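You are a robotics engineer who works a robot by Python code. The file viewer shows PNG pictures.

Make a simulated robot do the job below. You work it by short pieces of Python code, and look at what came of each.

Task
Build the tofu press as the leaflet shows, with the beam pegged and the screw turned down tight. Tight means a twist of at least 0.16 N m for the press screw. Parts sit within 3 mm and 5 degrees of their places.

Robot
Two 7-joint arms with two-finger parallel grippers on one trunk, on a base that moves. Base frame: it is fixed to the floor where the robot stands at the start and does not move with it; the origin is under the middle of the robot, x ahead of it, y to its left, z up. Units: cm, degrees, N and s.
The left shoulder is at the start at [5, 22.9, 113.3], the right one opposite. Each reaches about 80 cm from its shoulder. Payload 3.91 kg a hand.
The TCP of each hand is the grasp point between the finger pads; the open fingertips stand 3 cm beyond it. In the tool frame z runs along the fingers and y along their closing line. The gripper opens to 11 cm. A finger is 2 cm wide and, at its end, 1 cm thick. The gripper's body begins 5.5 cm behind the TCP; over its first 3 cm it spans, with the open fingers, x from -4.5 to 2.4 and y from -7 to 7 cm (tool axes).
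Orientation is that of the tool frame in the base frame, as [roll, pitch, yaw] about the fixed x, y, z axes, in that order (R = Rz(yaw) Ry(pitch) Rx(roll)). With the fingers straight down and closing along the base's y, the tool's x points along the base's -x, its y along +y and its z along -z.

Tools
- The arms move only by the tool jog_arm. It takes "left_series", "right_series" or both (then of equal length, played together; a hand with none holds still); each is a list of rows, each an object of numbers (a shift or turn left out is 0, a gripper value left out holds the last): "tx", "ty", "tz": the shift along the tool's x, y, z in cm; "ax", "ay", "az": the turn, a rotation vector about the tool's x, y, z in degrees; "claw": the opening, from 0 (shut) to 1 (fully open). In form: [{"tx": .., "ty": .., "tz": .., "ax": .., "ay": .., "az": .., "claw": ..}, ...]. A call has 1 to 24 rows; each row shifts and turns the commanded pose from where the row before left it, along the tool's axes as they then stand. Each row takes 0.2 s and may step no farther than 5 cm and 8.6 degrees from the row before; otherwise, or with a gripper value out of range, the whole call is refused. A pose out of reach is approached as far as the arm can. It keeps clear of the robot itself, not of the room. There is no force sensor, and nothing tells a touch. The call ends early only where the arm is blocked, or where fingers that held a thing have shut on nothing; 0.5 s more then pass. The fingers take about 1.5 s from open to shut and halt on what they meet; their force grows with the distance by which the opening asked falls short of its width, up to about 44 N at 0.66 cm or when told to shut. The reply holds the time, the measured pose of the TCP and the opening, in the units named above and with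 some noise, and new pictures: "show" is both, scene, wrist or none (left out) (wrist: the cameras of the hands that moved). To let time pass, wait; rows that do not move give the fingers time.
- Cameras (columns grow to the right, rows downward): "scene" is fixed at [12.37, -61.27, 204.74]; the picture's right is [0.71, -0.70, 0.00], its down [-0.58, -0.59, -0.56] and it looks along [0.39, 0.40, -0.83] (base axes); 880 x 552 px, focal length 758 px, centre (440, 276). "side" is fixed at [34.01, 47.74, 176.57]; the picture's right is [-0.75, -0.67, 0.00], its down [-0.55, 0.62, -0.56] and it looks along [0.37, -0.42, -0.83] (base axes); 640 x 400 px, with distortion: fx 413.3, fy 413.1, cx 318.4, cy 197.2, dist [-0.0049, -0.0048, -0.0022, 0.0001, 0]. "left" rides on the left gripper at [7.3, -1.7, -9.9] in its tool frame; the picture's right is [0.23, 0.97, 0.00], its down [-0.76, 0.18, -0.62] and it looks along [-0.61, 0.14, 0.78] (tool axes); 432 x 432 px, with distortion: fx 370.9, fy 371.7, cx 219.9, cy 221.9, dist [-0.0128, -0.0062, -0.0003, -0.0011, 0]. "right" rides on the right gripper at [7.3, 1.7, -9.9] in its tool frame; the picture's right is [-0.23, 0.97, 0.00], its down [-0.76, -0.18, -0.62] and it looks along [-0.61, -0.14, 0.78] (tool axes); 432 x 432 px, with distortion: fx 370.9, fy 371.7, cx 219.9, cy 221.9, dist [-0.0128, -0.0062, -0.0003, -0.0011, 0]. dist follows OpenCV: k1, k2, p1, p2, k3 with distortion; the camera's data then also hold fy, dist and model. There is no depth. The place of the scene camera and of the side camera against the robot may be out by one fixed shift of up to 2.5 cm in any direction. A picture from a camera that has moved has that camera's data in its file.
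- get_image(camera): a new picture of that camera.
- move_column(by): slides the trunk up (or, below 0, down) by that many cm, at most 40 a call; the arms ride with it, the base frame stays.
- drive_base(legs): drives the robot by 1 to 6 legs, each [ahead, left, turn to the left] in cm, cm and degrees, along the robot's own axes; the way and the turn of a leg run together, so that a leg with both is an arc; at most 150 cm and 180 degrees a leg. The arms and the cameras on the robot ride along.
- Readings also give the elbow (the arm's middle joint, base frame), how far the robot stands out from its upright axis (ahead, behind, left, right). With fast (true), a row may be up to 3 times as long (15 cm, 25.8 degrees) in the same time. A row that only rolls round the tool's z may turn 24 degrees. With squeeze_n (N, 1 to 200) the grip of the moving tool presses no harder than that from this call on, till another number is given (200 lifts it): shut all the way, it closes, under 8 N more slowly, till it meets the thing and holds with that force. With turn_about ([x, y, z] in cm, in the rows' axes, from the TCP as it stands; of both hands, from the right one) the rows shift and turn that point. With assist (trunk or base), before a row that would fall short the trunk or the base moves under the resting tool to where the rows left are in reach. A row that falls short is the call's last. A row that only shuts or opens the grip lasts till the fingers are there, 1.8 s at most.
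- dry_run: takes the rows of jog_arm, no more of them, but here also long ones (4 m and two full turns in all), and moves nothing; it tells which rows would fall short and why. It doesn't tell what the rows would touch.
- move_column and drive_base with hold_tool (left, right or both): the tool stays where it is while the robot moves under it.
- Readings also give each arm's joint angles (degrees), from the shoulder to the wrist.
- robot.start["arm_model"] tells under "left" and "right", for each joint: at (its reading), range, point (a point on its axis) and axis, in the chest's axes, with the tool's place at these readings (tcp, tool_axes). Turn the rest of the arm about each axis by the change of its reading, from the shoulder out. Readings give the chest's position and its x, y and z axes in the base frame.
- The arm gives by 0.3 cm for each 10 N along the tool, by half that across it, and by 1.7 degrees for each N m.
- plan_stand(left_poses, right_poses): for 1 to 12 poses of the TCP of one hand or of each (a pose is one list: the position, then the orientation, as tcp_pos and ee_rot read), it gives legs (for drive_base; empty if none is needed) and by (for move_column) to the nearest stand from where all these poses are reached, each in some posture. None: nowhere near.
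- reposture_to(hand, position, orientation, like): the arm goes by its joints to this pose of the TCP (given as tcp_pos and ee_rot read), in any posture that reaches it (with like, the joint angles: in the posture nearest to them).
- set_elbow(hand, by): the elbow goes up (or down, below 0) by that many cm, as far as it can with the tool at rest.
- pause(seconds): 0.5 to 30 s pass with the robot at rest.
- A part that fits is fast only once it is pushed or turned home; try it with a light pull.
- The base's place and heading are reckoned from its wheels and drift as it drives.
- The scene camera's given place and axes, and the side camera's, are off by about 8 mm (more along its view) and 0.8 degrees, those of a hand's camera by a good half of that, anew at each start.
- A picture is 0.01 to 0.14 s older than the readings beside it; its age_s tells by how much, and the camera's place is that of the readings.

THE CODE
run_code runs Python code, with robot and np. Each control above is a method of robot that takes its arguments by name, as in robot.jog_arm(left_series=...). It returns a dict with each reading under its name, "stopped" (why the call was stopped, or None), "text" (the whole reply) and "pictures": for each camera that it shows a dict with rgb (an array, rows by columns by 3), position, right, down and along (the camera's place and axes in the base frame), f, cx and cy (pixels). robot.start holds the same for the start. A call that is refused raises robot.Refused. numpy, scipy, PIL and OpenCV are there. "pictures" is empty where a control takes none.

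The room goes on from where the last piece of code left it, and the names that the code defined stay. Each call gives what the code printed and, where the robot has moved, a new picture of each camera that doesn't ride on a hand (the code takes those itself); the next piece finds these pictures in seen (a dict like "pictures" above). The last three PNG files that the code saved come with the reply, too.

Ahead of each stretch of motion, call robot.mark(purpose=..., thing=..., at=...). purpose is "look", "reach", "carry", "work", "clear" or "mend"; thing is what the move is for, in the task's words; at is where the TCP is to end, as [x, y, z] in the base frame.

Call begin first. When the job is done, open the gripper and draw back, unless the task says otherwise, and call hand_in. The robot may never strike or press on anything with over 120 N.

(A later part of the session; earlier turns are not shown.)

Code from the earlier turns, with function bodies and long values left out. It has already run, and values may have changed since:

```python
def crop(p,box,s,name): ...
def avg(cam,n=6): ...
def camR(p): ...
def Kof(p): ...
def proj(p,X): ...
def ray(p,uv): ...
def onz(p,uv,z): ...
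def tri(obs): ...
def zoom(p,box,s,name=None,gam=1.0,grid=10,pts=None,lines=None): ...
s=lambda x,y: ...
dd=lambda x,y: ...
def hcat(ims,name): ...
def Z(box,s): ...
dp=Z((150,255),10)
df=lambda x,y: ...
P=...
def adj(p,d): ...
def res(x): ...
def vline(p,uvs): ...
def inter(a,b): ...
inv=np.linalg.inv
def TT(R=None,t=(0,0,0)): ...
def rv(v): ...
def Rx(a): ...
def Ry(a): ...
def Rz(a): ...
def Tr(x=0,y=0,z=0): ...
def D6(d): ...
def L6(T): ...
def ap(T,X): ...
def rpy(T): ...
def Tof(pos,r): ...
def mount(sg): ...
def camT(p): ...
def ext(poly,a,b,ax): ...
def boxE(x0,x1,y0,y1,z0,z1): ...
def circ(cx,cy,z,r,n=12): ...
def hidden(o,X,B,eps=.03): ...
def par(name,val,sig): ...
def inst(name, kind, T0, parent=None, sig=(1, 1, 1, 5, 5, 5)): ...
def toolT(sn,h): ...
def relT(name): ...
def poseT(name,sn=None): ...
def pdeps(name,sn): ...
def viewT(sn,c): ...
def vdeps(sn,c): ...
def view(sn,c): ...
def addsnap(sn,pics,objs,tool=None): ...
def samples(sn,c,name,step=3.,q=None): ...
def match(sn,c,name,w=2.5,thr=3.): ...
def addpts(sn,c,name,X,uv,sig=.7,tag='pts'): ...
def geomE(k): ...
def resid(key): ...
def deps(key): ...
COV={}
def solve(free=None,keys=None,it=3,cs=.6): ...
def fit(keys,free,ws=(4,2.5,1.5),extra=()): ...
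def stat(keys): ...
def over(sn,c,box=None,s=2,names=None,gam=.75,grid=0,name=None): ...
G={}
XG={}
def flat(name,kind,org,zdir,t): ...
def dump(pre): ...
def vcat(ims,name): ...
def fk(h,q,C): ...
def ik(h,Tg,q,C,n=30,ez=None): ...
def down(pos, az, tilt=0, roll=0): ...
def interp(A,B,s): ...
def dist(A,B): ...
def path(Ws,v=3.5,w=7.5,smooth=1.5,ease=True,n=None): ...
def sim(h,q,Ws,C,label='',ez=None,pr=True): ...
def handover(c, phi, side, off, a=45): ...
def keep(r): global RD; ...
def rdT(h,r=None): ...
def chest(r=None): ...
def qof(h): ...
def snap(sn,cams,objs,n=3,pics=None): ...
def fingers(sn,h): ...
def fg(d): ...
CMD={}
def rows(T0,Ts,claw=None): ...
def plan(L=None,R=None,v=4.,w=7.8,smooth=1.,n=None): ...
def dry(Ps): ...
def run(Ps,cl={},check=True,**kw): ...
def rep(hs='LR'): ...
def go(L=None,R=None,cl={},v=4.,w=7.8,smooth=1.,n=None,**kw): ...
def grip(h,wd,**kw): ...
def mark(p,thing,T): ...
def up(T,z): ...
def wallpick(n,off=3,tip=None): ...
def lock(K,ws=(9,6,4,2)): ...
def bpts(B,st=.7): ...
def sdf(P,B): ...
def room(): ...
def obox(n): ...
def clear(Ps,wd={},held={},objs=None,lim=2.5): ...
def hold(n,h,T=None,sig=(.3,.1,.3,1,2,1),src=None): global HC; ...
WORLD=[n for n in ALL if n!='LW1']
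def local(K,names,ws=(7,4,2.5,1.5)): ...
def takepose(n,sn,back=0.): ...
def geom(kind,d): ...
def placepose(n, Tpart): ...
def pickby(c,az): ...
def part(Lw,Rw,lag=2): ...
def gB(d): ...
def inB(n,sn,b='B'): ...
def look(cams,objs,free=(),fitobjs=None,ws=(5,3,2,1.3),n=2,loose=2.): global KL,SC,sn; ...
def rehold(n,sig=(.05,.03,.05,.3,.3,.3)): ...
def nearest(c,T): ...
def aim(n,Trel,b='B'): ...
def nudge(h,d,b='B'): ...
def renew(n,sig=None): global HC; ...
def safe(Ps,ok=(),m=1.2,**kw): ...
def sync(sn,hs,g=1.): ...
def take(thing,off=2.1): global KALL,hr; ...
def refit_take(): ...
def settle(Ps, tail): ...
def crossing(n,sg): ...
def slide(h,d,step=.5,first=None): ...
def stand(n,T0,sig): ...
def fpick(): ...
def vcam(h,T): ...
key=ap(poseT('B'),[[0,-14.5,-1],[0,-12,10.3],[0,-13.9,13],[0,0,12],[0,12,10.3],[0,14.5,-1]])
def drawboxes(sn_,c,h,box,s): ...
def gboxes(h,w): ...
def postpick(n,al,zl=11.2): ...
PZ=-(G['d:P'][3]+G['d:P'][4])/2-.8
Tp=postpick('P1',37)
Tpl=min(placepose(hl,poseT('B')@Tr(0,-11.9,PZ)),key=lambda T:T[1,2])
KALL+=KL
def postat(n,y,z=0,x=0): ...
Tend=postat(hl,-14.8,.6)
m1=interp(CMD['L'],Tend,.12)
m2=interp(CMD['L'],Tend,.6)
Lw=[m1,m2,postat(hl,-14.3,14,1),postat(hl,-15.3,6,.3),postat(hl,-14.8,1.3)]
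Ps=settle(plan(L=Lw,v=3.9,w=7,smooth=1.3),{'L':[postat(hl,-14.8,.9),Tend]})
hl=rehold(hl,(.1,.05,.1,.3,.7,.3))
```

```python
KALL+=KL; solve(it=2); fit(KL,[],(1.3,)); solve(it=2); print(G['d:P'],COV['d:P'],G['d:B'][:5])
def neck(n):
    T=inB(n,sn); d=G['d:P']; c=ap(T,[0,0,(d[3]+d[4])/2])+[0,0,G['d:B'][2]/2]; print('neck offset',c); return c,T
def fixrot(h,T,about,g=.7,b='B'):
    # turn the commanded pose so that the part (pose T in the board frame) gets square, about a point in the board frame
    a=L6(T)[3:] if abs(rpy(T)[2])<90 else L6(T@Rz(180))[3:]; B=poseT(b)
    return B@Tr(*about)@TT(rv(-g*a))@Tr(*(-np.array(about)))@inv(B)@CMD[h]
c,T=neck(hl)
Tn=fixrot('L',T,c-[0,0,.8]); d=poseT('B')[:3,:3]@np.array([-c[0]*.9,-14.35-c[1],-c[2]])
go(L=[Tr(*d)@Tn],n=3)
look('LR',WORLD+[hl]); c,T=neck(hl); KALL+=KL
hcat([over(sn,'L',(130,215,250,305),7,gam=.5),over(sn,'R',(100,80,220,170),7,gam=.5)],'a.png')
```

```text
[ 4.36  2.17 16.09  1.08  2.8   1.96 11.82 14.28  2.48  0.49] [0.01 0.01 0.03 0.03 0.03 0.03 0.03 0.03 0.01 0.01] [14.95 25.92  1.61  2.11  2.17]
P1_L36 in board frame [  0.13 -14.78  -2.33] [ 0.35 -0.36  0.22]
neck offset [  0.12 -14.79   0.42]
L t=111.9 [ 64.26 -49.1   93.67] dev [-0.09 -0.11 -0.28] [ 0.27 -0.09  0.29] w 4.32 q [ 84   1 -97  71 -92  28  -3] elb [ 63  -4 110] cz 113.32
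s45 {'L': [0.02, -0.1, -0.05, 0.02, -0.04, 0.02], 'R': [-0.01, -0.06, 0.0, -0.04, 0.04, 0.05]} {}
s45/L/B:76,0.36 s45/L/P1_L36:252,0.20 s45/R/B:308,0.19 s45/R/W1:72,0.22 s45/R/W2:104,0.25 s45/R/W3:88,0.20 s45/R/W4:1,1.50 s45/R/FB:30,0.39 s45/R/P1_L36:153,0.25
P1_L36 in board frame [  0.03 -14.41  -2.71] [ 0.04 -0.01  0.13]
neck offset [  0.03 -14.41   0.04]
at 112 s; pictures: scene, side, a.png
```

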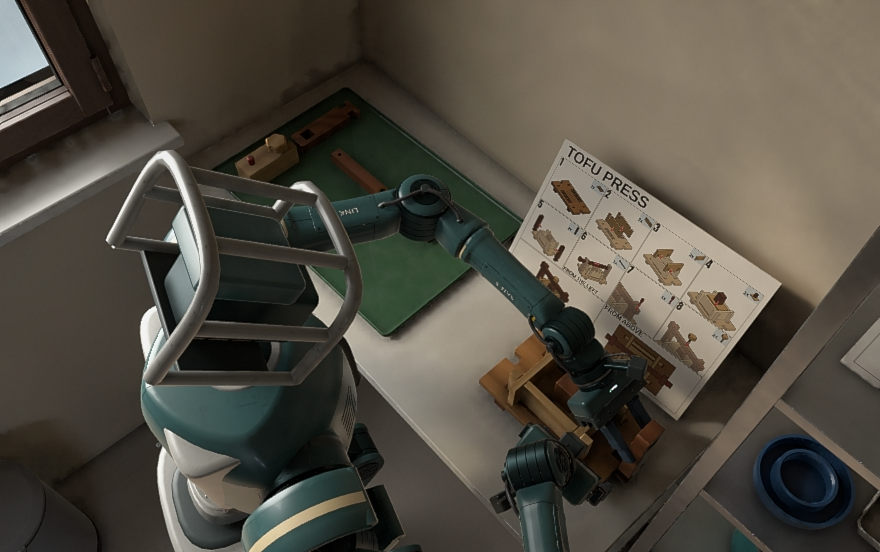

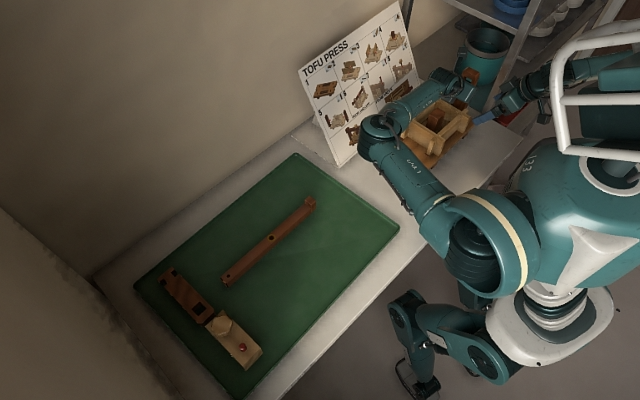

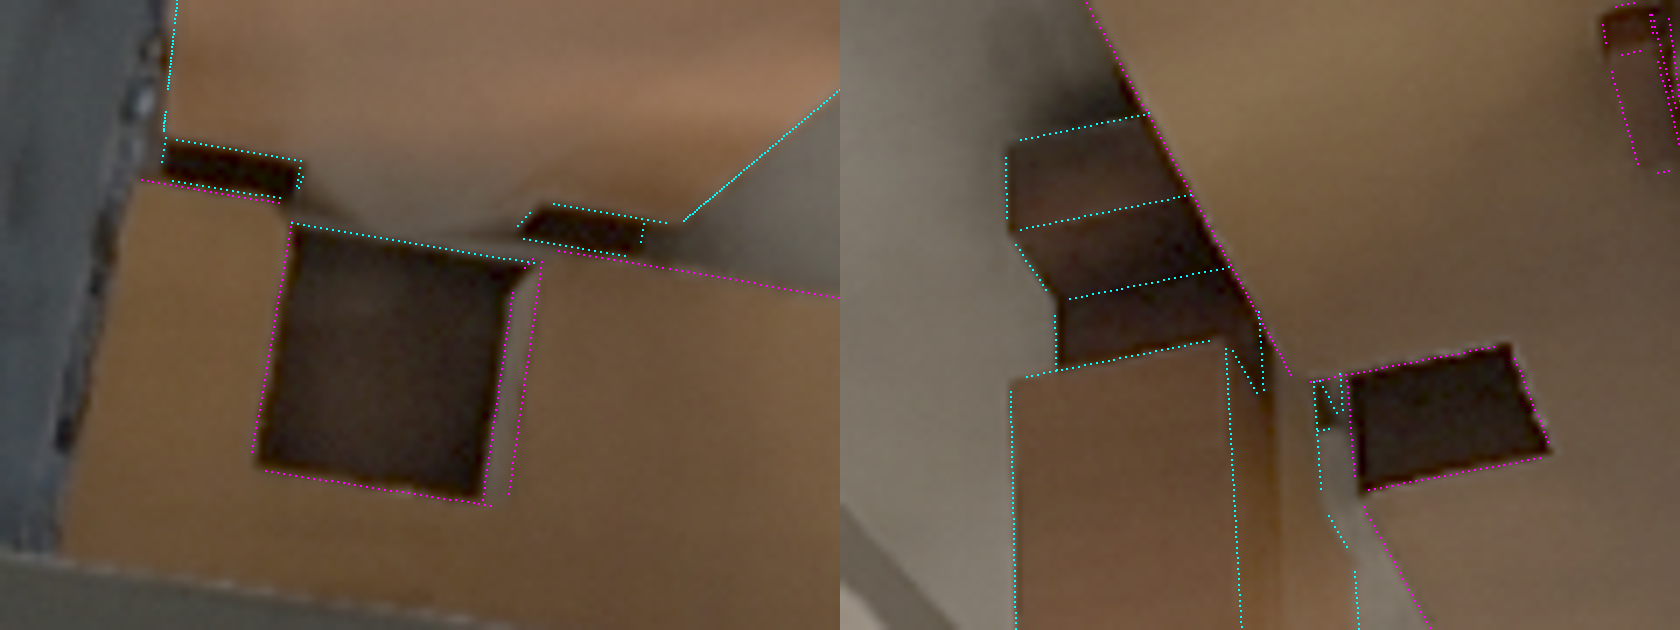

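```python
def robs(): T=inv(poseT('B'))@toolT(sn,'R'); print('right hand in board frame',T[:3,3],rpy(T))
robs()
mark('work','right post',postat(hl,-11.9))
run({'L':[nudge('L',[-.02,y,-.04]) for y in (.15,.35,.55,.8)]})
look('LR',WORLD+[hl]); c,T=neck(hl); robs()
```

```text
right hand in board frame [-11.06  -9.07  10.78] [-179.8    31.82 -177.89]
L t=113.0 [ 64.42 -48.17  93.71] dev [ 0.06  0.02 -0.2 ] [ 0.37 -0.09  0.29] w 4.32 q [ 84   2 -97  73 -92  28  -2] elb [ 64  -3 110] cz 113.32
s46 {'L': [-0.02, -0.04, 0.08, 0.01, -0.01, 0.01], 'R': [-0.01, -0.06, -0.01, -0.05, 0.04, 0.05]} {}
s46/L/B:65,0.41 s46/L/P1_L36:244,0.20 s46/R/B:298,0.18 s46/R/W1:70,0.26 s46/R/W2:107,0.29 s46/R/W3:86,0.19 s46/R/W4:1,1.53 s46/R/FB:31,0.42 s46/R/P1_L36:149,0.26
P1_L36 in board frame [  0.03 -13.6   -2.79] [-0.   -0.01  0.2 ]
neck offset [  0.03 -13.6   -0.04]
right hand in board frame [-11.07  -9.06  10.8 ] [-179.81   31.82 -177.88]
at 113 s; pictures: scene, side
```

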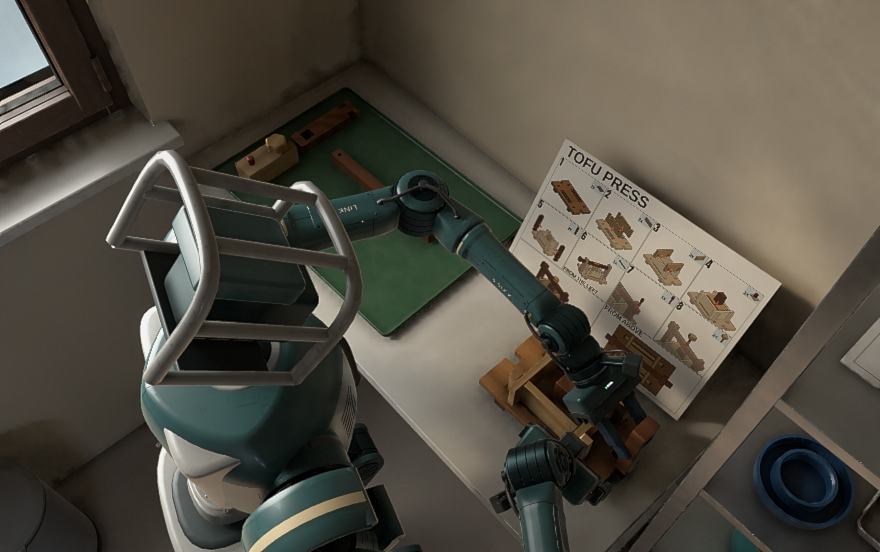

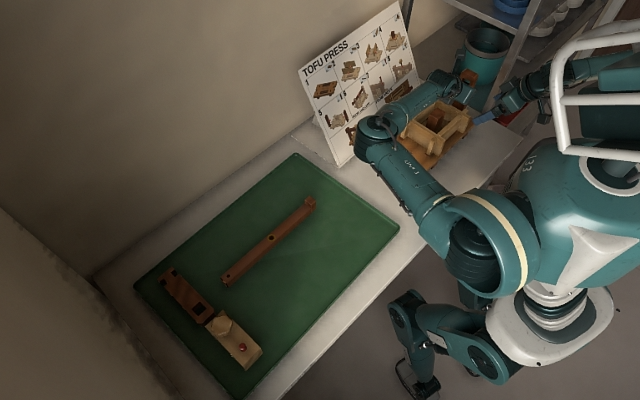

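```python
KALL+=KL
slide('L',[-.02,1.82,.02],.3)
look('LR',WORLD+[hl]); c,T=neck(hl); robs(); hcat([over(sn,h) for h in 'LR'],'a.png')
```

```text
L t=114.7 [ 64.43 -46.55  93.7 ] dev [ 0.01 -0.18 -0.23] [ 0.26 -0.14  0.37] w 4.32 q [ 86   6 -99  78 -93  27   1] elb [ 65  -2 111] cz 113.12
s47 {'L': [-0.01, -0.01, -0.07, 0.01, 0.03, 0.03], 'R': [0.03, -0.1, -0.02, -0.05, 0.04, 0.08]} {}
s47/L/B:54,0.39 s47/L/W1:12,0.19 s47/L/W2:12,0.44 s47/L/P1_L36:232,0.20 s47/R/B:277,0.19 s47/R/W1:65,0.24 s47/R/W2:105,0.31 s47/R/W3:91,0.17 s47/R/W4:1,1.49 s47/R/FB:33,0.50 s47/R/P1_L36:114,0.23
P1_L36 in board frame [  0.05 -11.88  -2.7 ] [-0.1  -0.07  0.22]
neck offset [  0.05 -11.88   0.05]
right hand in board frame [-11.09  -9.13  10.77] [-179.84   31.82 -177.98]
at 115 s; pictures: scene, side, a.png
```

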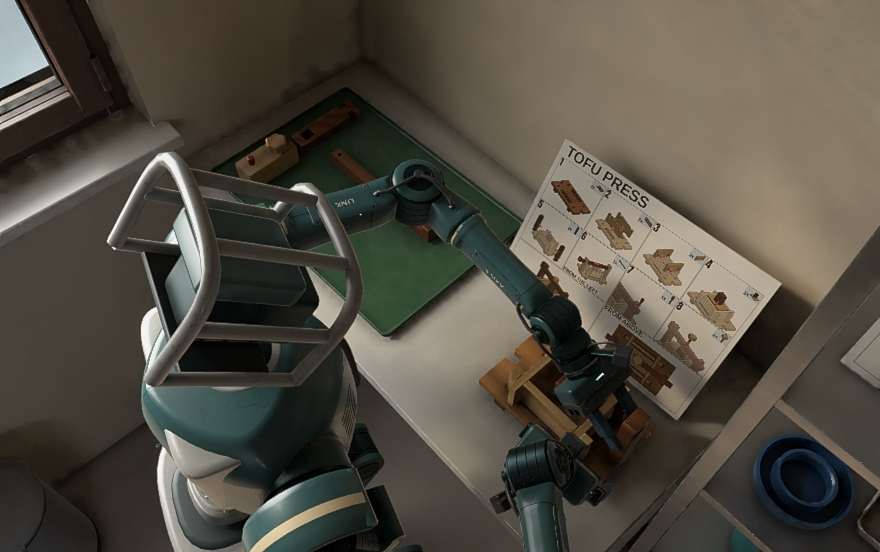

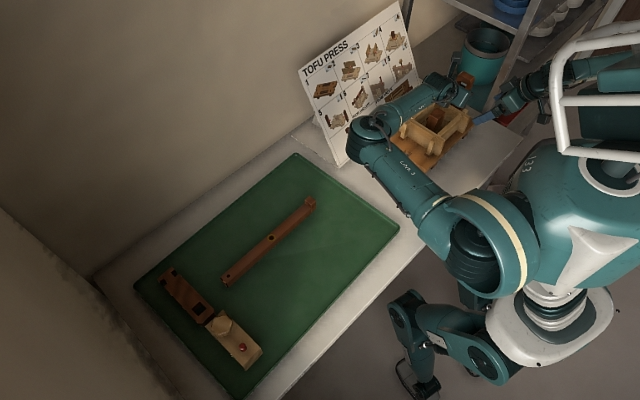

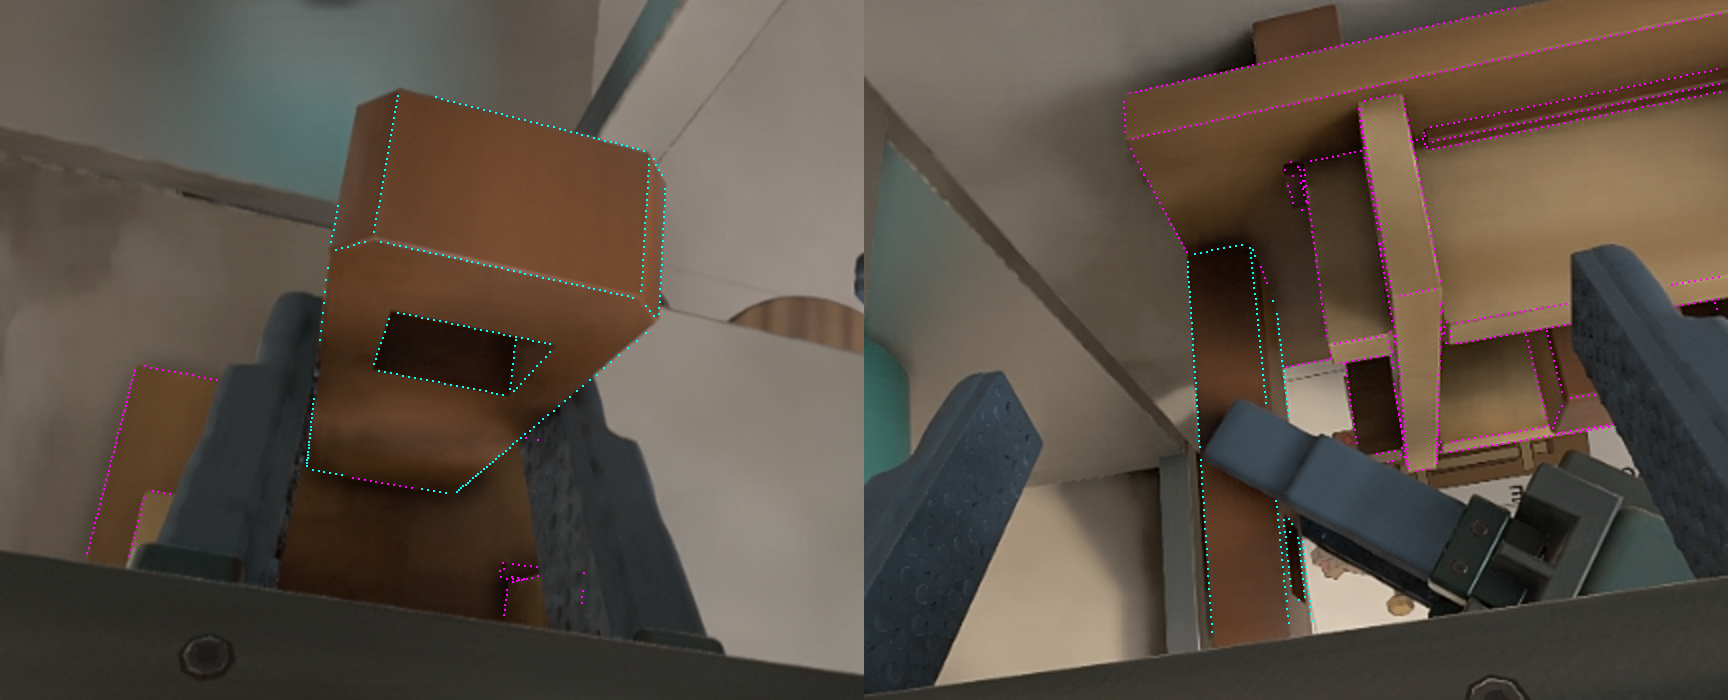

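```python
def gK(d):
    af,h=d; r=af/2/np.cos(np.pi/6); a=np.arange(6)*np.pi/3; P=np.c_[r*np.cos(a),r*np.sin(a)]
    B=[(-r*(1-f/2),r*(1-f/2),-af/2*f,af/2*f,-h,0) for f in (.1,.25,.4,.55,.7,.85,1)]
    return ext(P,-h,0,2),B
def gPG(d):
    r,h=d; B=[(-r*np.cos(a),r*np.cos(a),-r*np.sin(a),r*np.sin(a),-h,0) for a in np.radians([15,30,45,60,75])]
    return circ(0,0,0,r)+circ(0,0,-h,r),B
XG['K']=gK; XG['PG']=gPG; par('d:K',[3.5,2],.2); par('d:PG',[.6,1.4],.1)
Sv,Dv,Lv=view('s0','S'),view('s0','D'),view('s0','L'); L41=view('s41','L'); z3=Z((0,0),3)
pk=tri([(Sv,P['peg']['S']),(Dv,P['peg']['D']),(Lv,P['peg']['L']),(L41,z3(504,864))]); kn=tri([(Sv,P['knob']['S']),(Dv,P['knob']['D'])]); print(pk,kn,poseT('H')[:3,3],G['d:H'])
cor=onz(Dv,[dp(757,603),dp(829,670),dp(795,772),dp(682,803),dp(610,727),dp(640,628)],kn[0][2]); d=cor-kn[0]; print(np.degrees(np.arctan2(d[:,1],d[:,0]))%60,np.linalg.norm(d,axis=1))
inst('K','K',Tr(*kn[0])@Rz(np.mean(np.degrees(np.arctan2(d[:,1],d[:,0]))%60)),None,(.3,.3,.3,0,0,8)); inst('PG','PG',Tr(*pk[0]),None,(.3,.3,.3,0,0,0))
WORLD+=['K','PG']; inst('PR','P',inB(hl,sn),'B',(.05,.1,.08,1,.3,.5)); WORLD.append('PR')
def postpick2(n,al,zl):
    T=postpick(n,al,zl); return T@Rz(180)
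for al,zl in ((35,9.3),(38,8.9)):
    Tp=postpick2('P2',al,zl); tmp=hold('P2','L',T=Tp); Tpl=postat(tmp,11.9)
    clear({'L':[up(Tp,4),up(Tp,2),Tp]},wd={'L':6.2},lim=4)
    Lw=[CMD['L']@Tr(0,0,-6),down((70,0,101),-60,-35),up(Tp,7),Tp,up(Tp,8),down((70,10,99),45,5),postat(tmp,16,3),Tpl]
    print(dry({'L':path([CMD['L']]+Lw,4,7.8,1)}))
    q=qof('L')
    for T in Lw: q=sim('L',q,[T],chest())
clear({'L':[postat(tmp,15),Tpl]},wd={'L':6.2},lim=4)
```

```text
(array([59.46, 42.68, 88.69]), [0.2, 0.3, 1.0, 0.7]) (array([65.9 , 42.66, 89.2 ]), [0.5, 0.5]) [63.02 42.67 82.51] [12.02  5.05  4.6 ]
[54.72 56.65  2.63  1.37 57.54  1.73] [2.13 2.4  2.4  2.19 2.19 2.32]
P1_L36 in board frame [  0.05 -11.88  -2.7 ] [-0.1  -0.07  0.22]
rows 3 close: {'Lfing-tray': (0.3, 2), 'Lfing-P2': (0.92, 2), 'Lbody-K': (1.66, 2), 'Lfing-table': (0.6, 2), 'Lbody-H': (1.83, 2), 'Lfing-BM': (3.55, 2), 'Lbody-P2': (2.9, 2)}
every row is in reach
L           err 0.0 marg  30 minj6  27 [ 90  16 -98  91 -93  29   4] elb [ 66   3 113] wr [ 65 -26 109]
L           err 0.0 marg  15 minj6  29 [ 110   86 -103  129  -87   59    4] elb [ 49  35 114] wr [ 65   9 117]
L           err 0.0 marg  15 minj6  53 [ 109  111 -109   84  -92   53   -7] elb [ 37  38 110] wr [ 67  43 108]
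L           err 0.0 marg  24 minj6  40 [ 109  108 -123   80  -88   40  -10] elb [ 38  38 109] wr [ 67  43 101]
L           err 0.0 marg  25 minj6  41 [ 109  111 -107   84  -92   55   -7] elb [ 37  38 110] wr [ 67  43 109]
L           err 0.0 marg  20 minj6  56 [106  81 -98 114 -80  95  99] elb [ 52  34 115] wr [ 71  11 118]
L           err 0.0 marg  16 minj6  25 [  89   59 -103  120  -78   25  156] elb [ 60  26 112] wr [ 66  -3 106]
L           err 0.0 marg   6 minj6  19 [  87   50 -107  115  -88   19  166] elb [ 63  21 112] wr [ 66  -7 103]
rows 3 close: {'Lfing-tray': (0.3, 2), 'Lfing-P2': (0.92, 2), 'Lbody-K': (1.65, 2), 'Lfing-table': (0.6, 2), 'Lbody-H': (1.69, 2), 'Lfing-BM': (3.61, 2), 'Lbody-P2': (2.47, 2), 'Lbody-BM': (3.95, 2)}
every row is in reach
L           err 0.0 marg  30 minj6  27 [ 90  16 -98  91 -93  29   4] elb [ 66   3 113] wr [ 65 -26 109]
L           err 0.0 marg  15 minj6  29 [ 110   86 -103  129  -87   59    4] elb [ 49  35 114] wr [ 65   9 117]
L           err 0.0 marg  15 minj6  50 [ 110  111 -110   84  -92   50   -8] elb [ 37  38 109] wr [ 67  43 108]
L           err 0.0 marg  22 minj6  36 [ 111  109 -125   80  -87   36  -10] elb [ 38  38 109] wr [ 67  43 101]
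L           err 0.0 marg  23 minj6  37 [ 109  111 -108   85  -92   51   -8] elb [ 37  38 109] wr [ 67  43 109]
L           err 0.0 marg  20 minj6  52 [106  81 -98 114 -80  95  99] elb [ 52  34 115] wr [ 71  11 118]
L           err 0.0 marg  12 minj6  28 [  89   58 -103  120  -81   28  160] elb [ 61  25 112] wr [ 66  -4 106]
L           err 0.0 marg   3 minj6  23 [  87   49 -106  115  -91   23  169] elb [ 63  21 111] wr [ 66  -8 103]
rows 2 close: {'Lfing-B': (3.59, 1), 'Lfing-W1': (2.67, 1), 'Lfing-W2': (2.59, 1)}
at 115 s; pictures: scene, side
```

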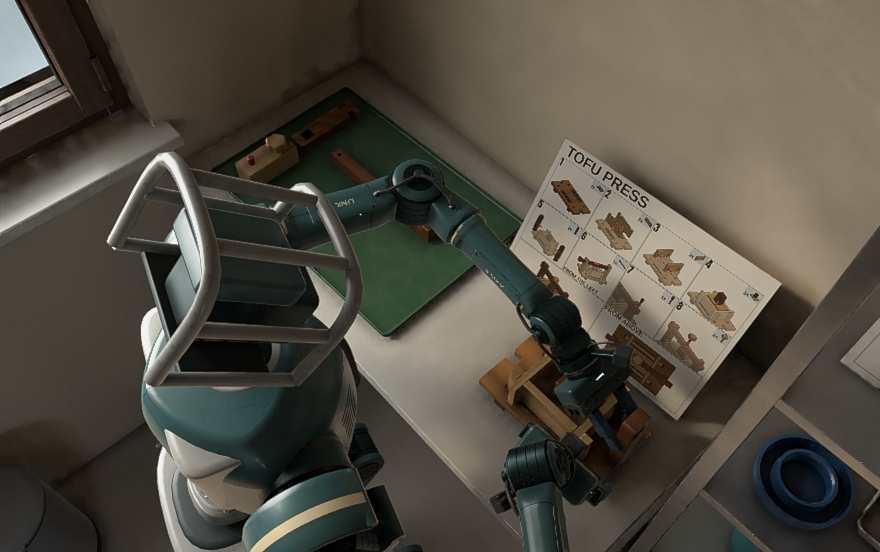

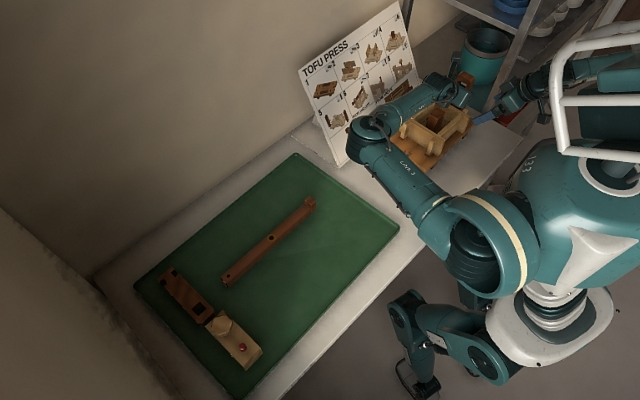

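```python
par('d:K',[4,2],.15)
renew('B',(.15,.15,.005,0,0,.3))
Tp=postpick2('P2',36,9.2)
mark('clear','right post',CMD['L']@Tr(0,0,-6)); grip('L',6.2)
Lw=[CMD['L']@Tr(0,0,-7),down((70,0,101),-60,-35),up(Tp,10),up(Tp,5)]
Ps=safe(plan(L=Lw,v=4.6,w=8),('Lfing-PR',),lim=3.5)
mark('reach','left post',Tp); run(Ps)
look('LRSD',WORLD,['B','PR','K','PG'],n=3); KALL+=[k for k in KL if k[1] in 'LR' or k[2] in('B','PR')]; inB('PR',sn); robs()
hcat([over(sn,h) for h in 'LR'],'a.png')
```

```text
L t=115.5 [ 64.45 -46.53  93.71] dev [ 0.03 -0.16 -0.22] [ 0.26 -0.14  0.37] w 6.2 q [ 86   6 -99  78 -93  27   1] elb [ 64  -2 110] cz 113.13
rows 24 close: {'Lfing-W1': (1.76, 0), 'Lfing-W2': (1.8, 0), 'Lfing-W3': (2.78, 1), 'Lfing-PR': (0.75, 0), 'Lbody-W1': (3.0, 0), 'Lbody-W2': (2.97, 0), 'Lbody-FB': (1.69, 0), 'Lbody-Rfing': (2.54, 0), 'Lfing-P2': (3.26, 23)}
L t=120.8 [77.72 43.25 90.98] dev [-0.2  -0.01  0.23] [ 0.16 -0.    0.12] w 6.2 q [ 108  111 -113   84  -91   48   -7] elb [ 37  39 110] cz 113.55
s48 {'L': [-0.04, 0.05, 0.14, -0.01, 0.02, 0.01], 'R': [-0.0, -0.08, -0.01, -0.03, 0.02, 0.01]} {'B': [0.0, 0.02, 0.0, 0.0, 0.0, 0.12], 'PR': [-0.01, -0.04, -0.06, -0.13, -0.02, -0.28], 'K': [-0.04, -0.2, 0.18, 0.0, 0.0, -4.01], 'PG': [0.0, 0.0, 0.0, 0.0, 0.0, 0.0]}
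s48/L/P2:202,0.22 s48/L/BM:41,0.09 s48/R/B:279,0.18 s48/R/W1:71,0.23 s48/R/W2:101,0.31 s48/R/W3:87,0.16 s48/R/W4:2,0.39 s48/R/FB:32,0.41 s48/R/PR:153,0.21 s48/S/P2:108,0.22 s48/S/BM:211,0.11 s48/S/H:91,0.12 s48/S/B:214,0.20 s48/S/W1:93,0.16 s48/S/W2:95,0.29 s48/S/W3:104,0.28 s48/S/W4:110,0.21 s48/S/FB:85,0.55 s48/S/K:34,0.76 s48/S/PR:81,0.25 s48/D/P2:20,0.31 s48/D/BM:190,0.13 s48/D/H:12,0.09 s48/D/B:82,0.16 s48/D/W1:46,0.12 s48/D/W2:47,0.21 s48/D/W3:51,0.17 s48/D/W4:70,0.16 s48/D/FB:41,0.46 s48/D/K:5,0.36 s48/D/PR:43,0.19
PR in board frame [  0.04 -11.92  -2.76] [-0.23 -0.09 -0.06]
right hand in board frame [-11.09  -9.1   10.79] [-179.76   31.84 -177.96]
at 121 s; pictures: scene, side, a.png
```

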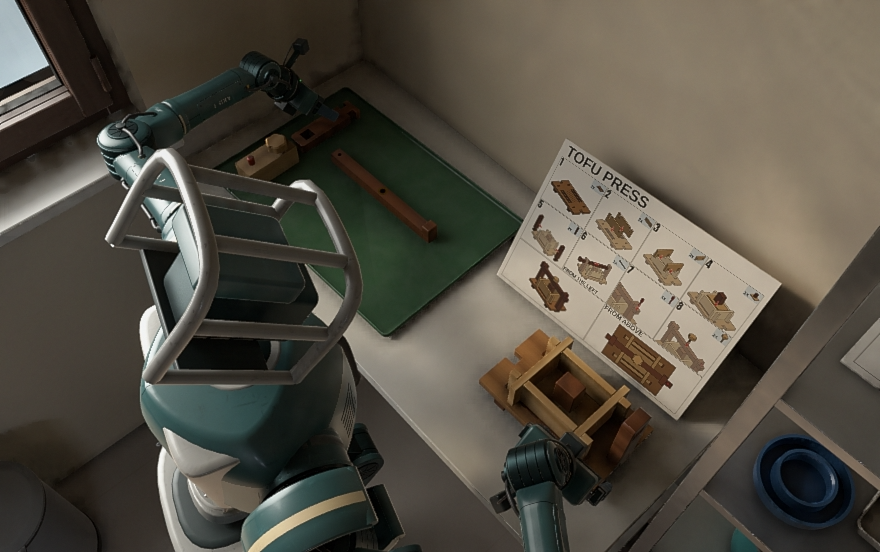

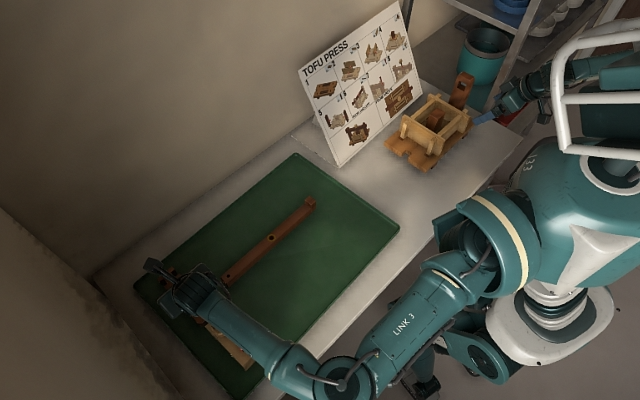

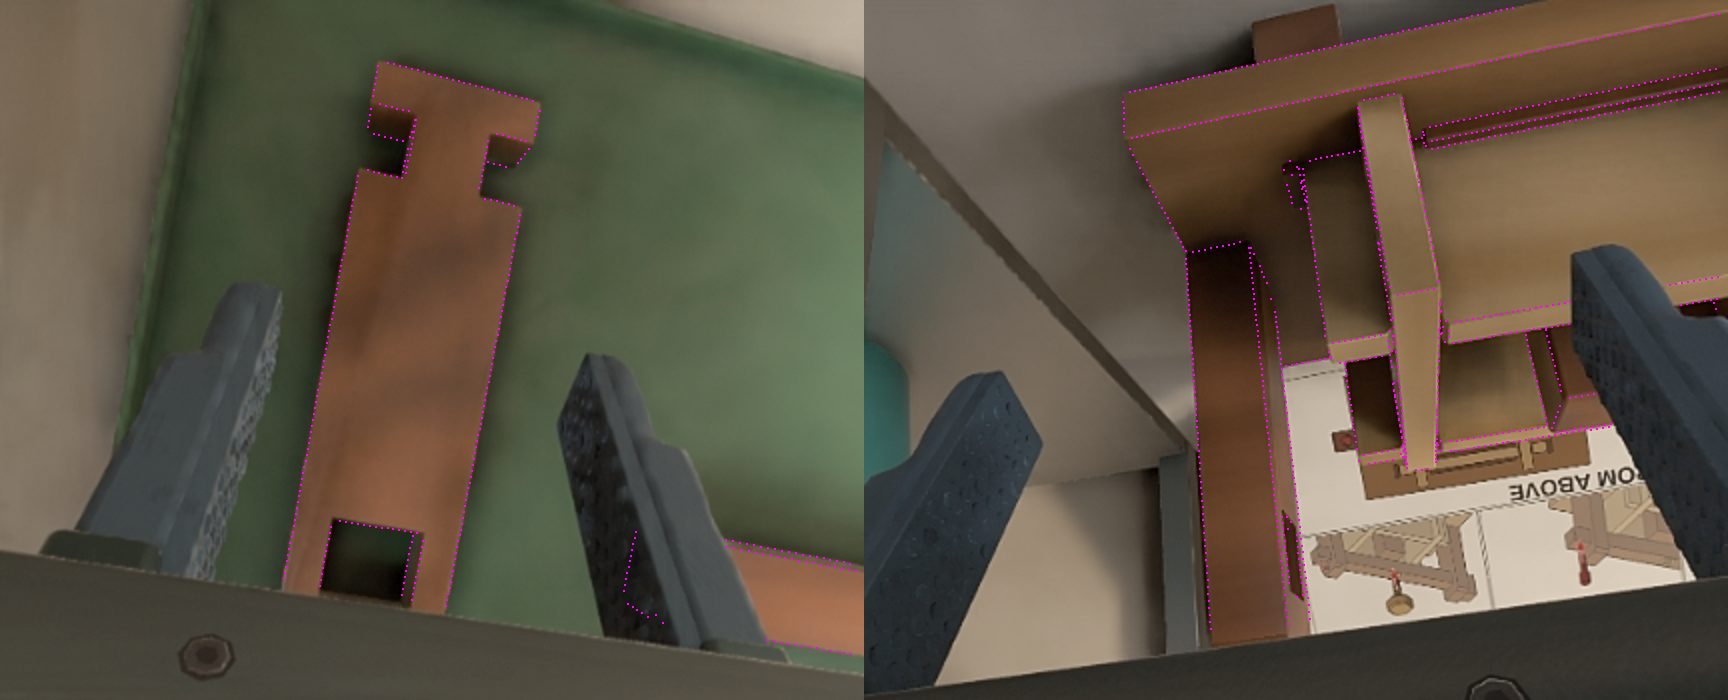

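```python
solve(it=2); fit([k for k in KL if k[1]=='L'],[],(1.3,)); solve(it=2); print(G['d:P'],COV['d:P'])
sync(sn,'LR',.6); Tp=postpick2('P2',36,9.2)
Tobs2=down((53.8,-25,96),180,31); print(proj(vcam('R',Tobs2),key).round().astype(int).tolist()); sim('R',qof('R'),[Tobs2],chest())
Ps=safe(plan(L=[up(Tp,3),Tp],R=[Tobs2],v=3.5,smooth=1.5),('Lfing-',),lim=3); print(dry(Ps))
run(Ps); grip('L',0)
WORLD.remove('P2'); hl=hold('P2','L',T=rdT('L'),sig=(.2,.2,.2,.7,.15,.7))
look('LR',WORLD+[hl],[hl],ws=(7,4,2.5,1.5)); KALL+=KL; hcat([over(sn,h) for h in 'LR'],'a.png')
```

```text
[ 4.38  2.17 16.08  1.09  2.79  1.98 11.8  14.27  2.48  0.49] [0.01 0.   0.02 0.02 0.02 0.02 0.02 0.02 0.01 0.  ]
[[-88, 189], [-87, 327], [-117, 370], [71, 331], [251, 279], [264, 121]]
R           err 0.0 marg   4 minj6  62 [ 102   22 -103  135 -119   79  -81] elb [ 43 -54 119] wr [ 44 -25 112]
rows 9 close: {'Lfing-P2': (0.91, 5), 'Lfing-tray': (0.3, 8), 'Lfing-table': (0.6, 8), 'Lbody-K': (1.34, 8), 'Lbody-H': (1.81, 8), 'Lbody-P2': (2.75, 8)}
every row is in reach
L t=123.1 [77.93 43.26 85.78] dev [ 0.01 -0.02  0.03] [ 0.16 -0.    0.08] w 6.2 q [ 109  108 -123   80  -88   38   -9] elb [ 38  38 110] cz 113.28
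R t=123.1 [ 53.6  -25.    95.95] dev [-0.2   0.   -0.05] [ 0.26 -0.3   0.06] w 10.97 q [ 102   22 -102  136 -120   80  -81] elb [ 43 -54 119] cz 113.28
L t=124.2 [77.93 43.26 85.78] dev [ 0.01 -0.02  0.03] [ 0.16 -0.    0.08] w 4.29 q [ 109  108 -123   80  -88   38   -9] elb [ 38  38 110] cz 113.28
s49 {'L': [-0.02, 0.06, 0.04, -0.0, 0.0, 0.0], 'R': [-0.04, 0.01, -0.09, 0.01, 0.03, -0.01]} {'P2_L46': [-0.06, -0.0, 0.08, -0.01, -0.03, -0.02]}
s49/L/BM:44,0.11 s49/L/P2_L46:183,0.26 s49/R/B:226,0.15 s49/R/W1:89,0.23 s49/R/W2:106,0.27 s49/R/W4:124,0.30 s49/R/FB:27,0.54
at 124 s; pictures: scene, side, a.png
```

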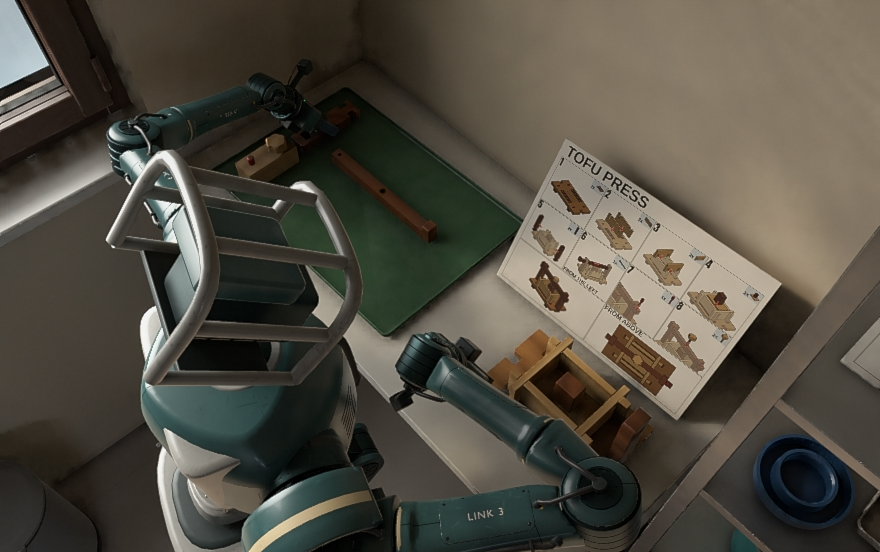

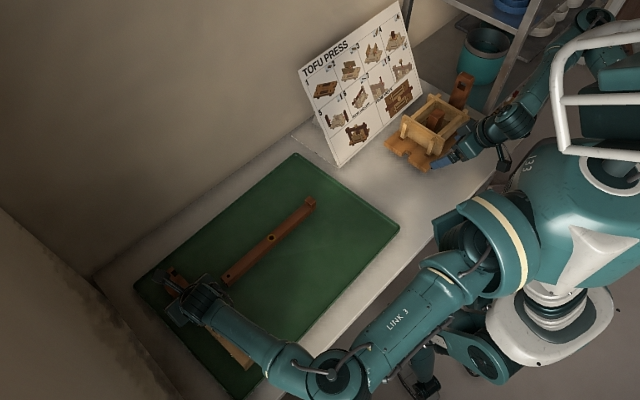

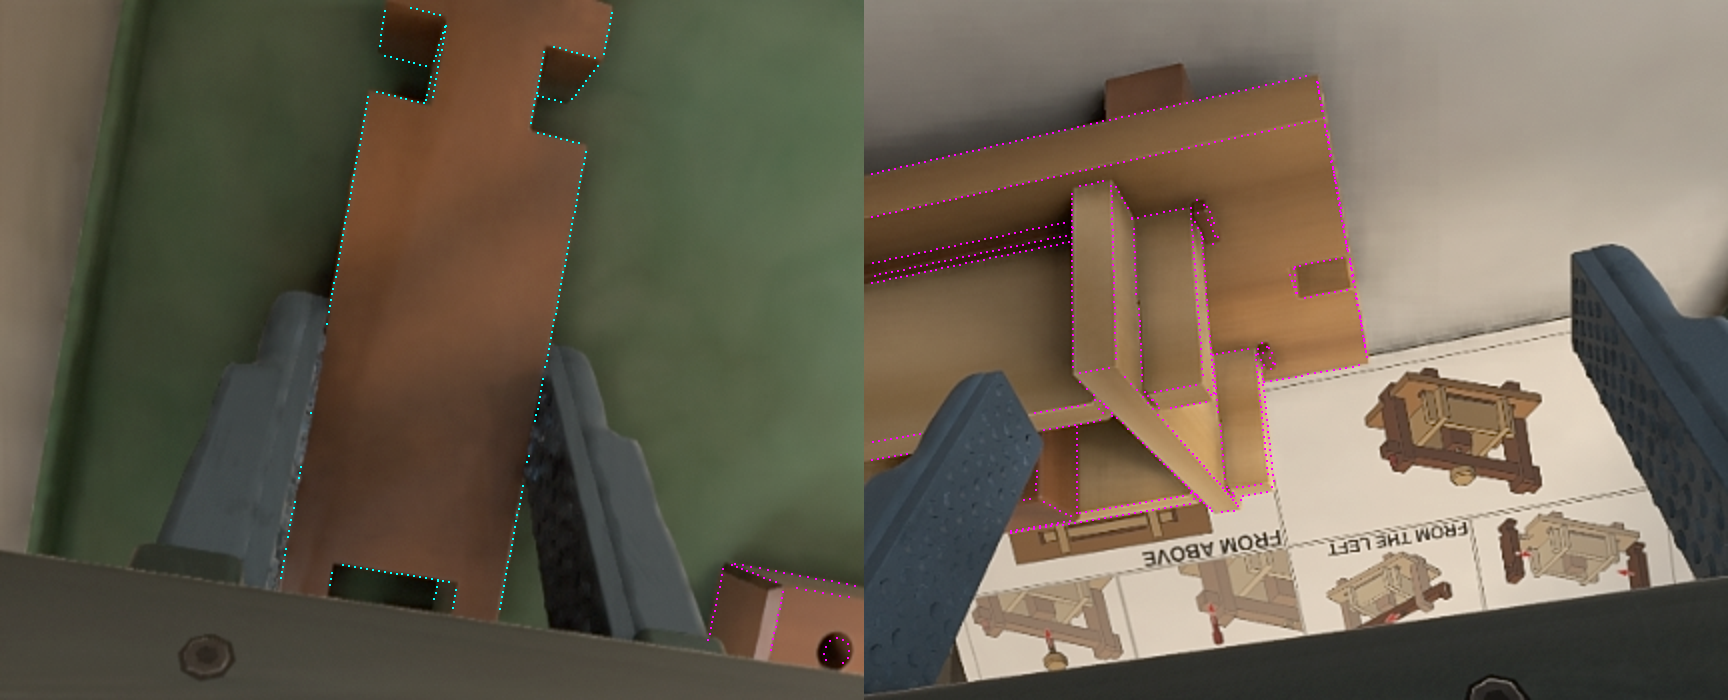

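```python
sync(sn,'L',.6); Tend=postat(hl,14.8,.6)
Lw=[up(CMD['L'],7),down((72,10,99),50,8),postat(hl,17,3),postat(hl,15.1,1.1)]
Ps=settle(plan(L=Lw,v=4.4,w=7.6,smooth=1.2),{'L':[postat(hl,14.9,.8),Tend]}); safe(Ps,('Lheld-B','Lheld-table','Lheld-H'),m=1.8,held={'L':hl},lim=4); print(dry(Ps))
mark('carry','left post',postat(hl,11.9)); run(Ps)
hl=rehold(hl,(.1,.05,.1,.3,.7,.3)); look('LR',WORLD+[hl],[hl],ws=(7,4,2.5,1.5)); c,T=neck(hl); hcat([over(sn,h) for h in 'LR'],'a.png')
```

```text
rows 24 close: {'Lfing-table': (1.53, 0), 'Lfing-tray': (1.23, 0), 'Lbody-H': (2.24, 0), 'Lbody-K': (1.92, 0), 'Lheld-table': (0.93, 23), 'Lheld-tray': (0.8, 0), 'Lheld-H': (1.99, 1), 'Lheld-K': (2.76, 2), 'Lheld-BM': (2.18, 13), 'Lheld-B': (0.76, 23)}
every row is in reach
L t=129.4 [ 65.44 -19.71  92.25] dev [-0.13 -0.01 -0.09] [ 0.36 -0.14 -0.2 ] w 4.29 q [  88   55 -106  118  -82   22  158] elb [ 61  24 112] cz 113.29
s50 {'L': [-0.05, 0.09, -0.02, 0.01, 0.01, 0.0], 'R': [-0.03, 0.01, -0.07, 0.05, 0.02, 0.0]} {'P2_L47': [-0.0, 0.01, 0.01, -0.02, 0.03, 0.15]}
s50/L/B:168,0.27 s50/L/W1:13,0.20 s50/L/W2:43,0.19 s50/L/W4:65,0.12 s50/L/P2_L47:163,0.24 s50/R/B:222,0.14 s50/R/W1:85,0.26 s50/R/W2:106,0.27 s50/R/W4:124,0.23 s50/R/FB:25,0.55 s50/R/P2_L47:112,0.27
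P2_L47 in board frame [-0.03 14.87 -2.2 ] [ 0.4  -0.24 -0.35]
neck offset [-0.04 14.86  0.54]
at 129 s; pictures: scene, side, a.png
```

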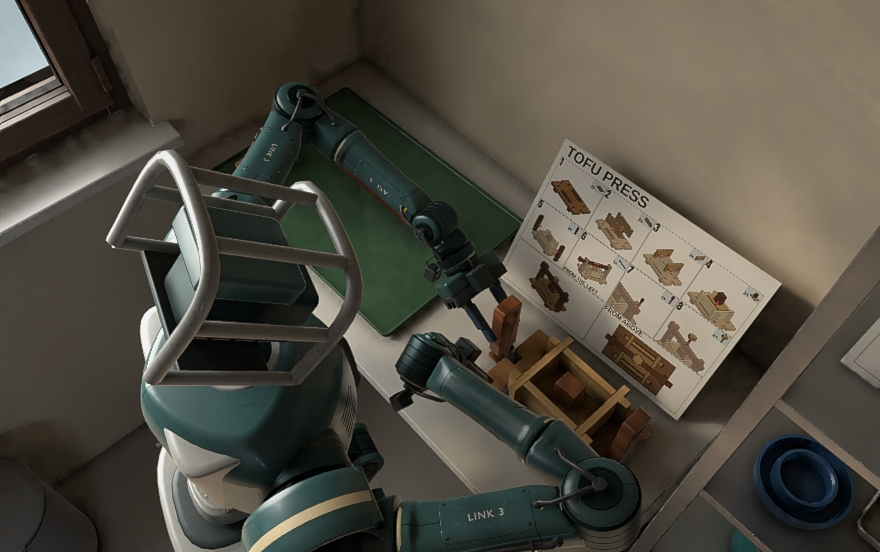

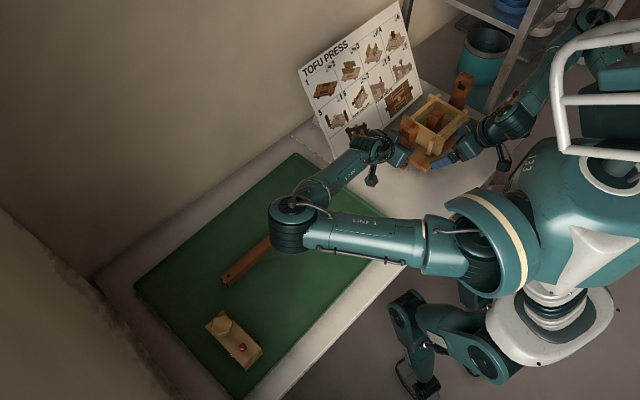

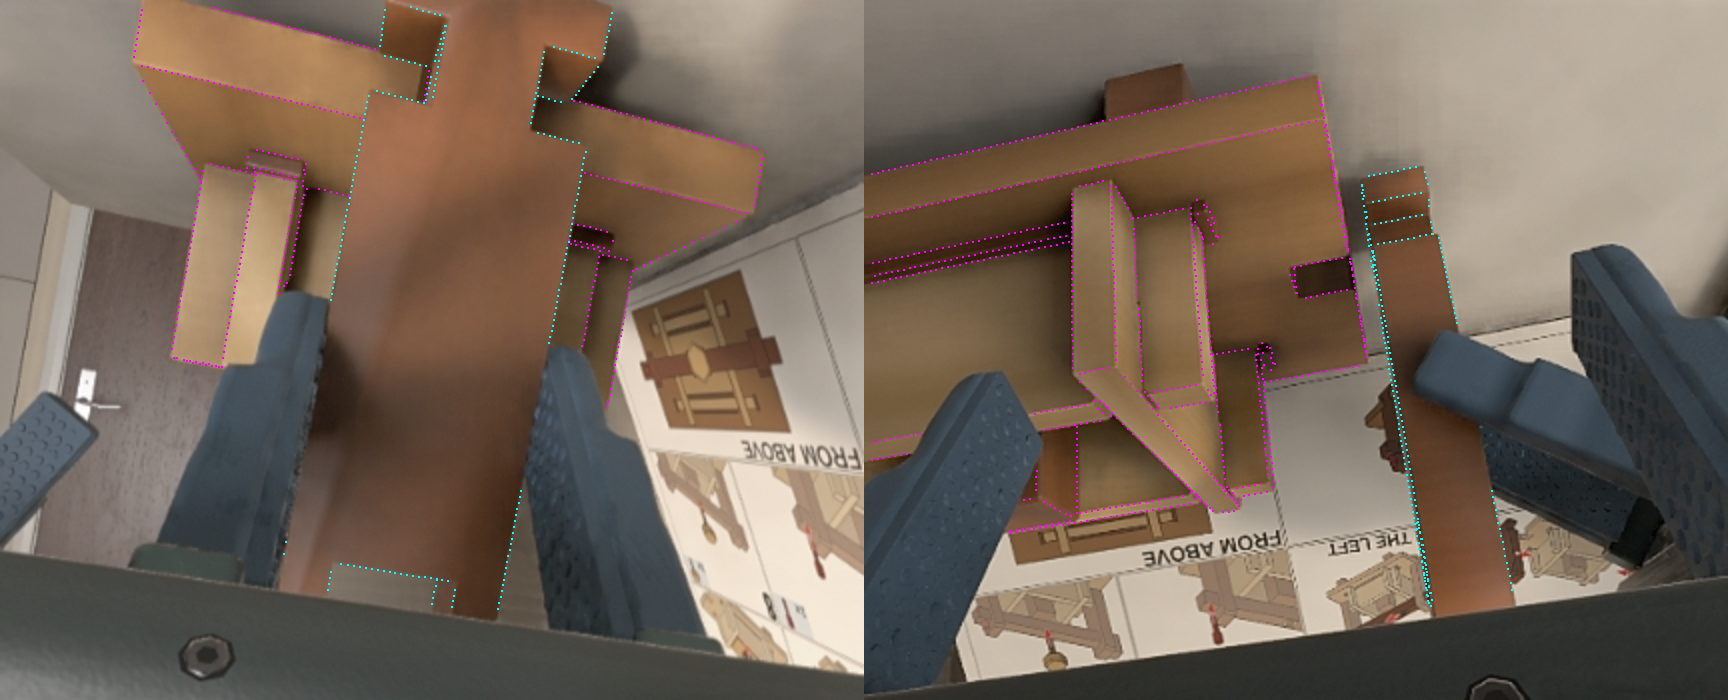

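```python
KALL+=KL; solve(it=2); c,T=neck(hl); robs()
for ez in (None,107,104,118): sim('L',qof('L'),[postat(hl,11.8)],chest(),str(ez),ez=ez)
print(dry(plan(L=[postat(hl,14.3),postat(hl,11.7)],v=.5)))
```

```text
P2_L47 in board frame [-0.04 14.88 -2.2 ] [ 0.42 -0.24 -0.32]
neck offset [-0.05 14.86  0.54]
right hand in board frame [-11.61  11.37  10.7 ] [ 179.71   31.25 -177.89]
L None      err 0.0 marg   5 minj6  20 [  88   49 -108  115  -89   20  167] elb [ 63  21 112] wr [ 66  -7 103]
L 107       err 0.0 marg   6 minj6  30 [ 73  50 -89 115 -94  30 166] elb [ 62  22 107] wr [ 66  -7 103]
L 104       err 0.0 marg   7 minj6  36 [ 63  50 -78 115 -97  36 165] elb [ 61  22 104] wr [ 66  -7 103]
L 118       err 0.0 marg  17 minj6   6 [ 104   43 -128  115  -69    6  155] elb [ 64  19 118] wr [ 66  -7 103]
every row is in reach
at 129 s; pictures: scene, side
```

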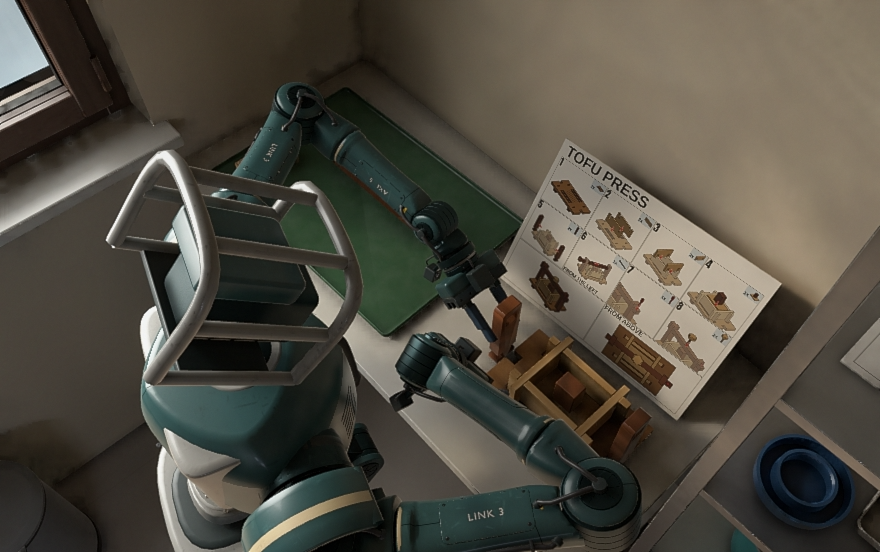

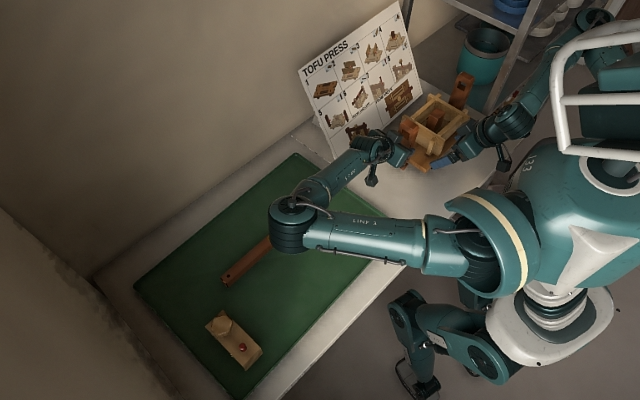

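```python
Tn=fixrot('L',T,c-[0,0,.8]); d=poseT('B')[:3,:3]@np.array([-c[0]*.9,14.3-c[1],-c[2]])
go(L=[Tr(*d)@Tn],n=3)
look('LR',WORLD+[hl]); c,T=neck(hl); KALL+=KL; robs()
```

```text
L t=130.3 [ 65.58 -20.24  91.69] dev [-0.03 -0.02 -0.1 ] [0.26 0.11 0.01] w 4.29 q [  87   54 -107  117  -84   21  160] elb [ 62  24 112] cz 113.29
s51 {'L': [-0.02, 0.04, -0.1, 0.01, -0.0, 0.01], 'R': [-0.03, 0.01, -0.08, 0.03, 0.02, 0.0]} {}
s51/L/B:183,0.26 s51/L/W1:11,0.08 s51/L/W2:43,0.13 s51/L/W3:1,0.27 s51/L/W4:67,0.16 s51/L/P2_L47:162,0.22 s51/R/B:227,0.12 s51/R/W1:86,0.25 s51/R/W2:106,0.29 s51/R/W4:123,0.23 s51/R/FB:28,0.32 s51/R/P2_L47:102,0.23
P2_L47 in board frame [ 0.01 14.31 -2.71] [0.11 0.12 0.19]
neck offset [ 0.01 14.31  0.03]
right hand in board frame [-11.6   11.36  10.71] [ 179.69   31.24 -177.91]
at 130 s; pictures: scene, side
```

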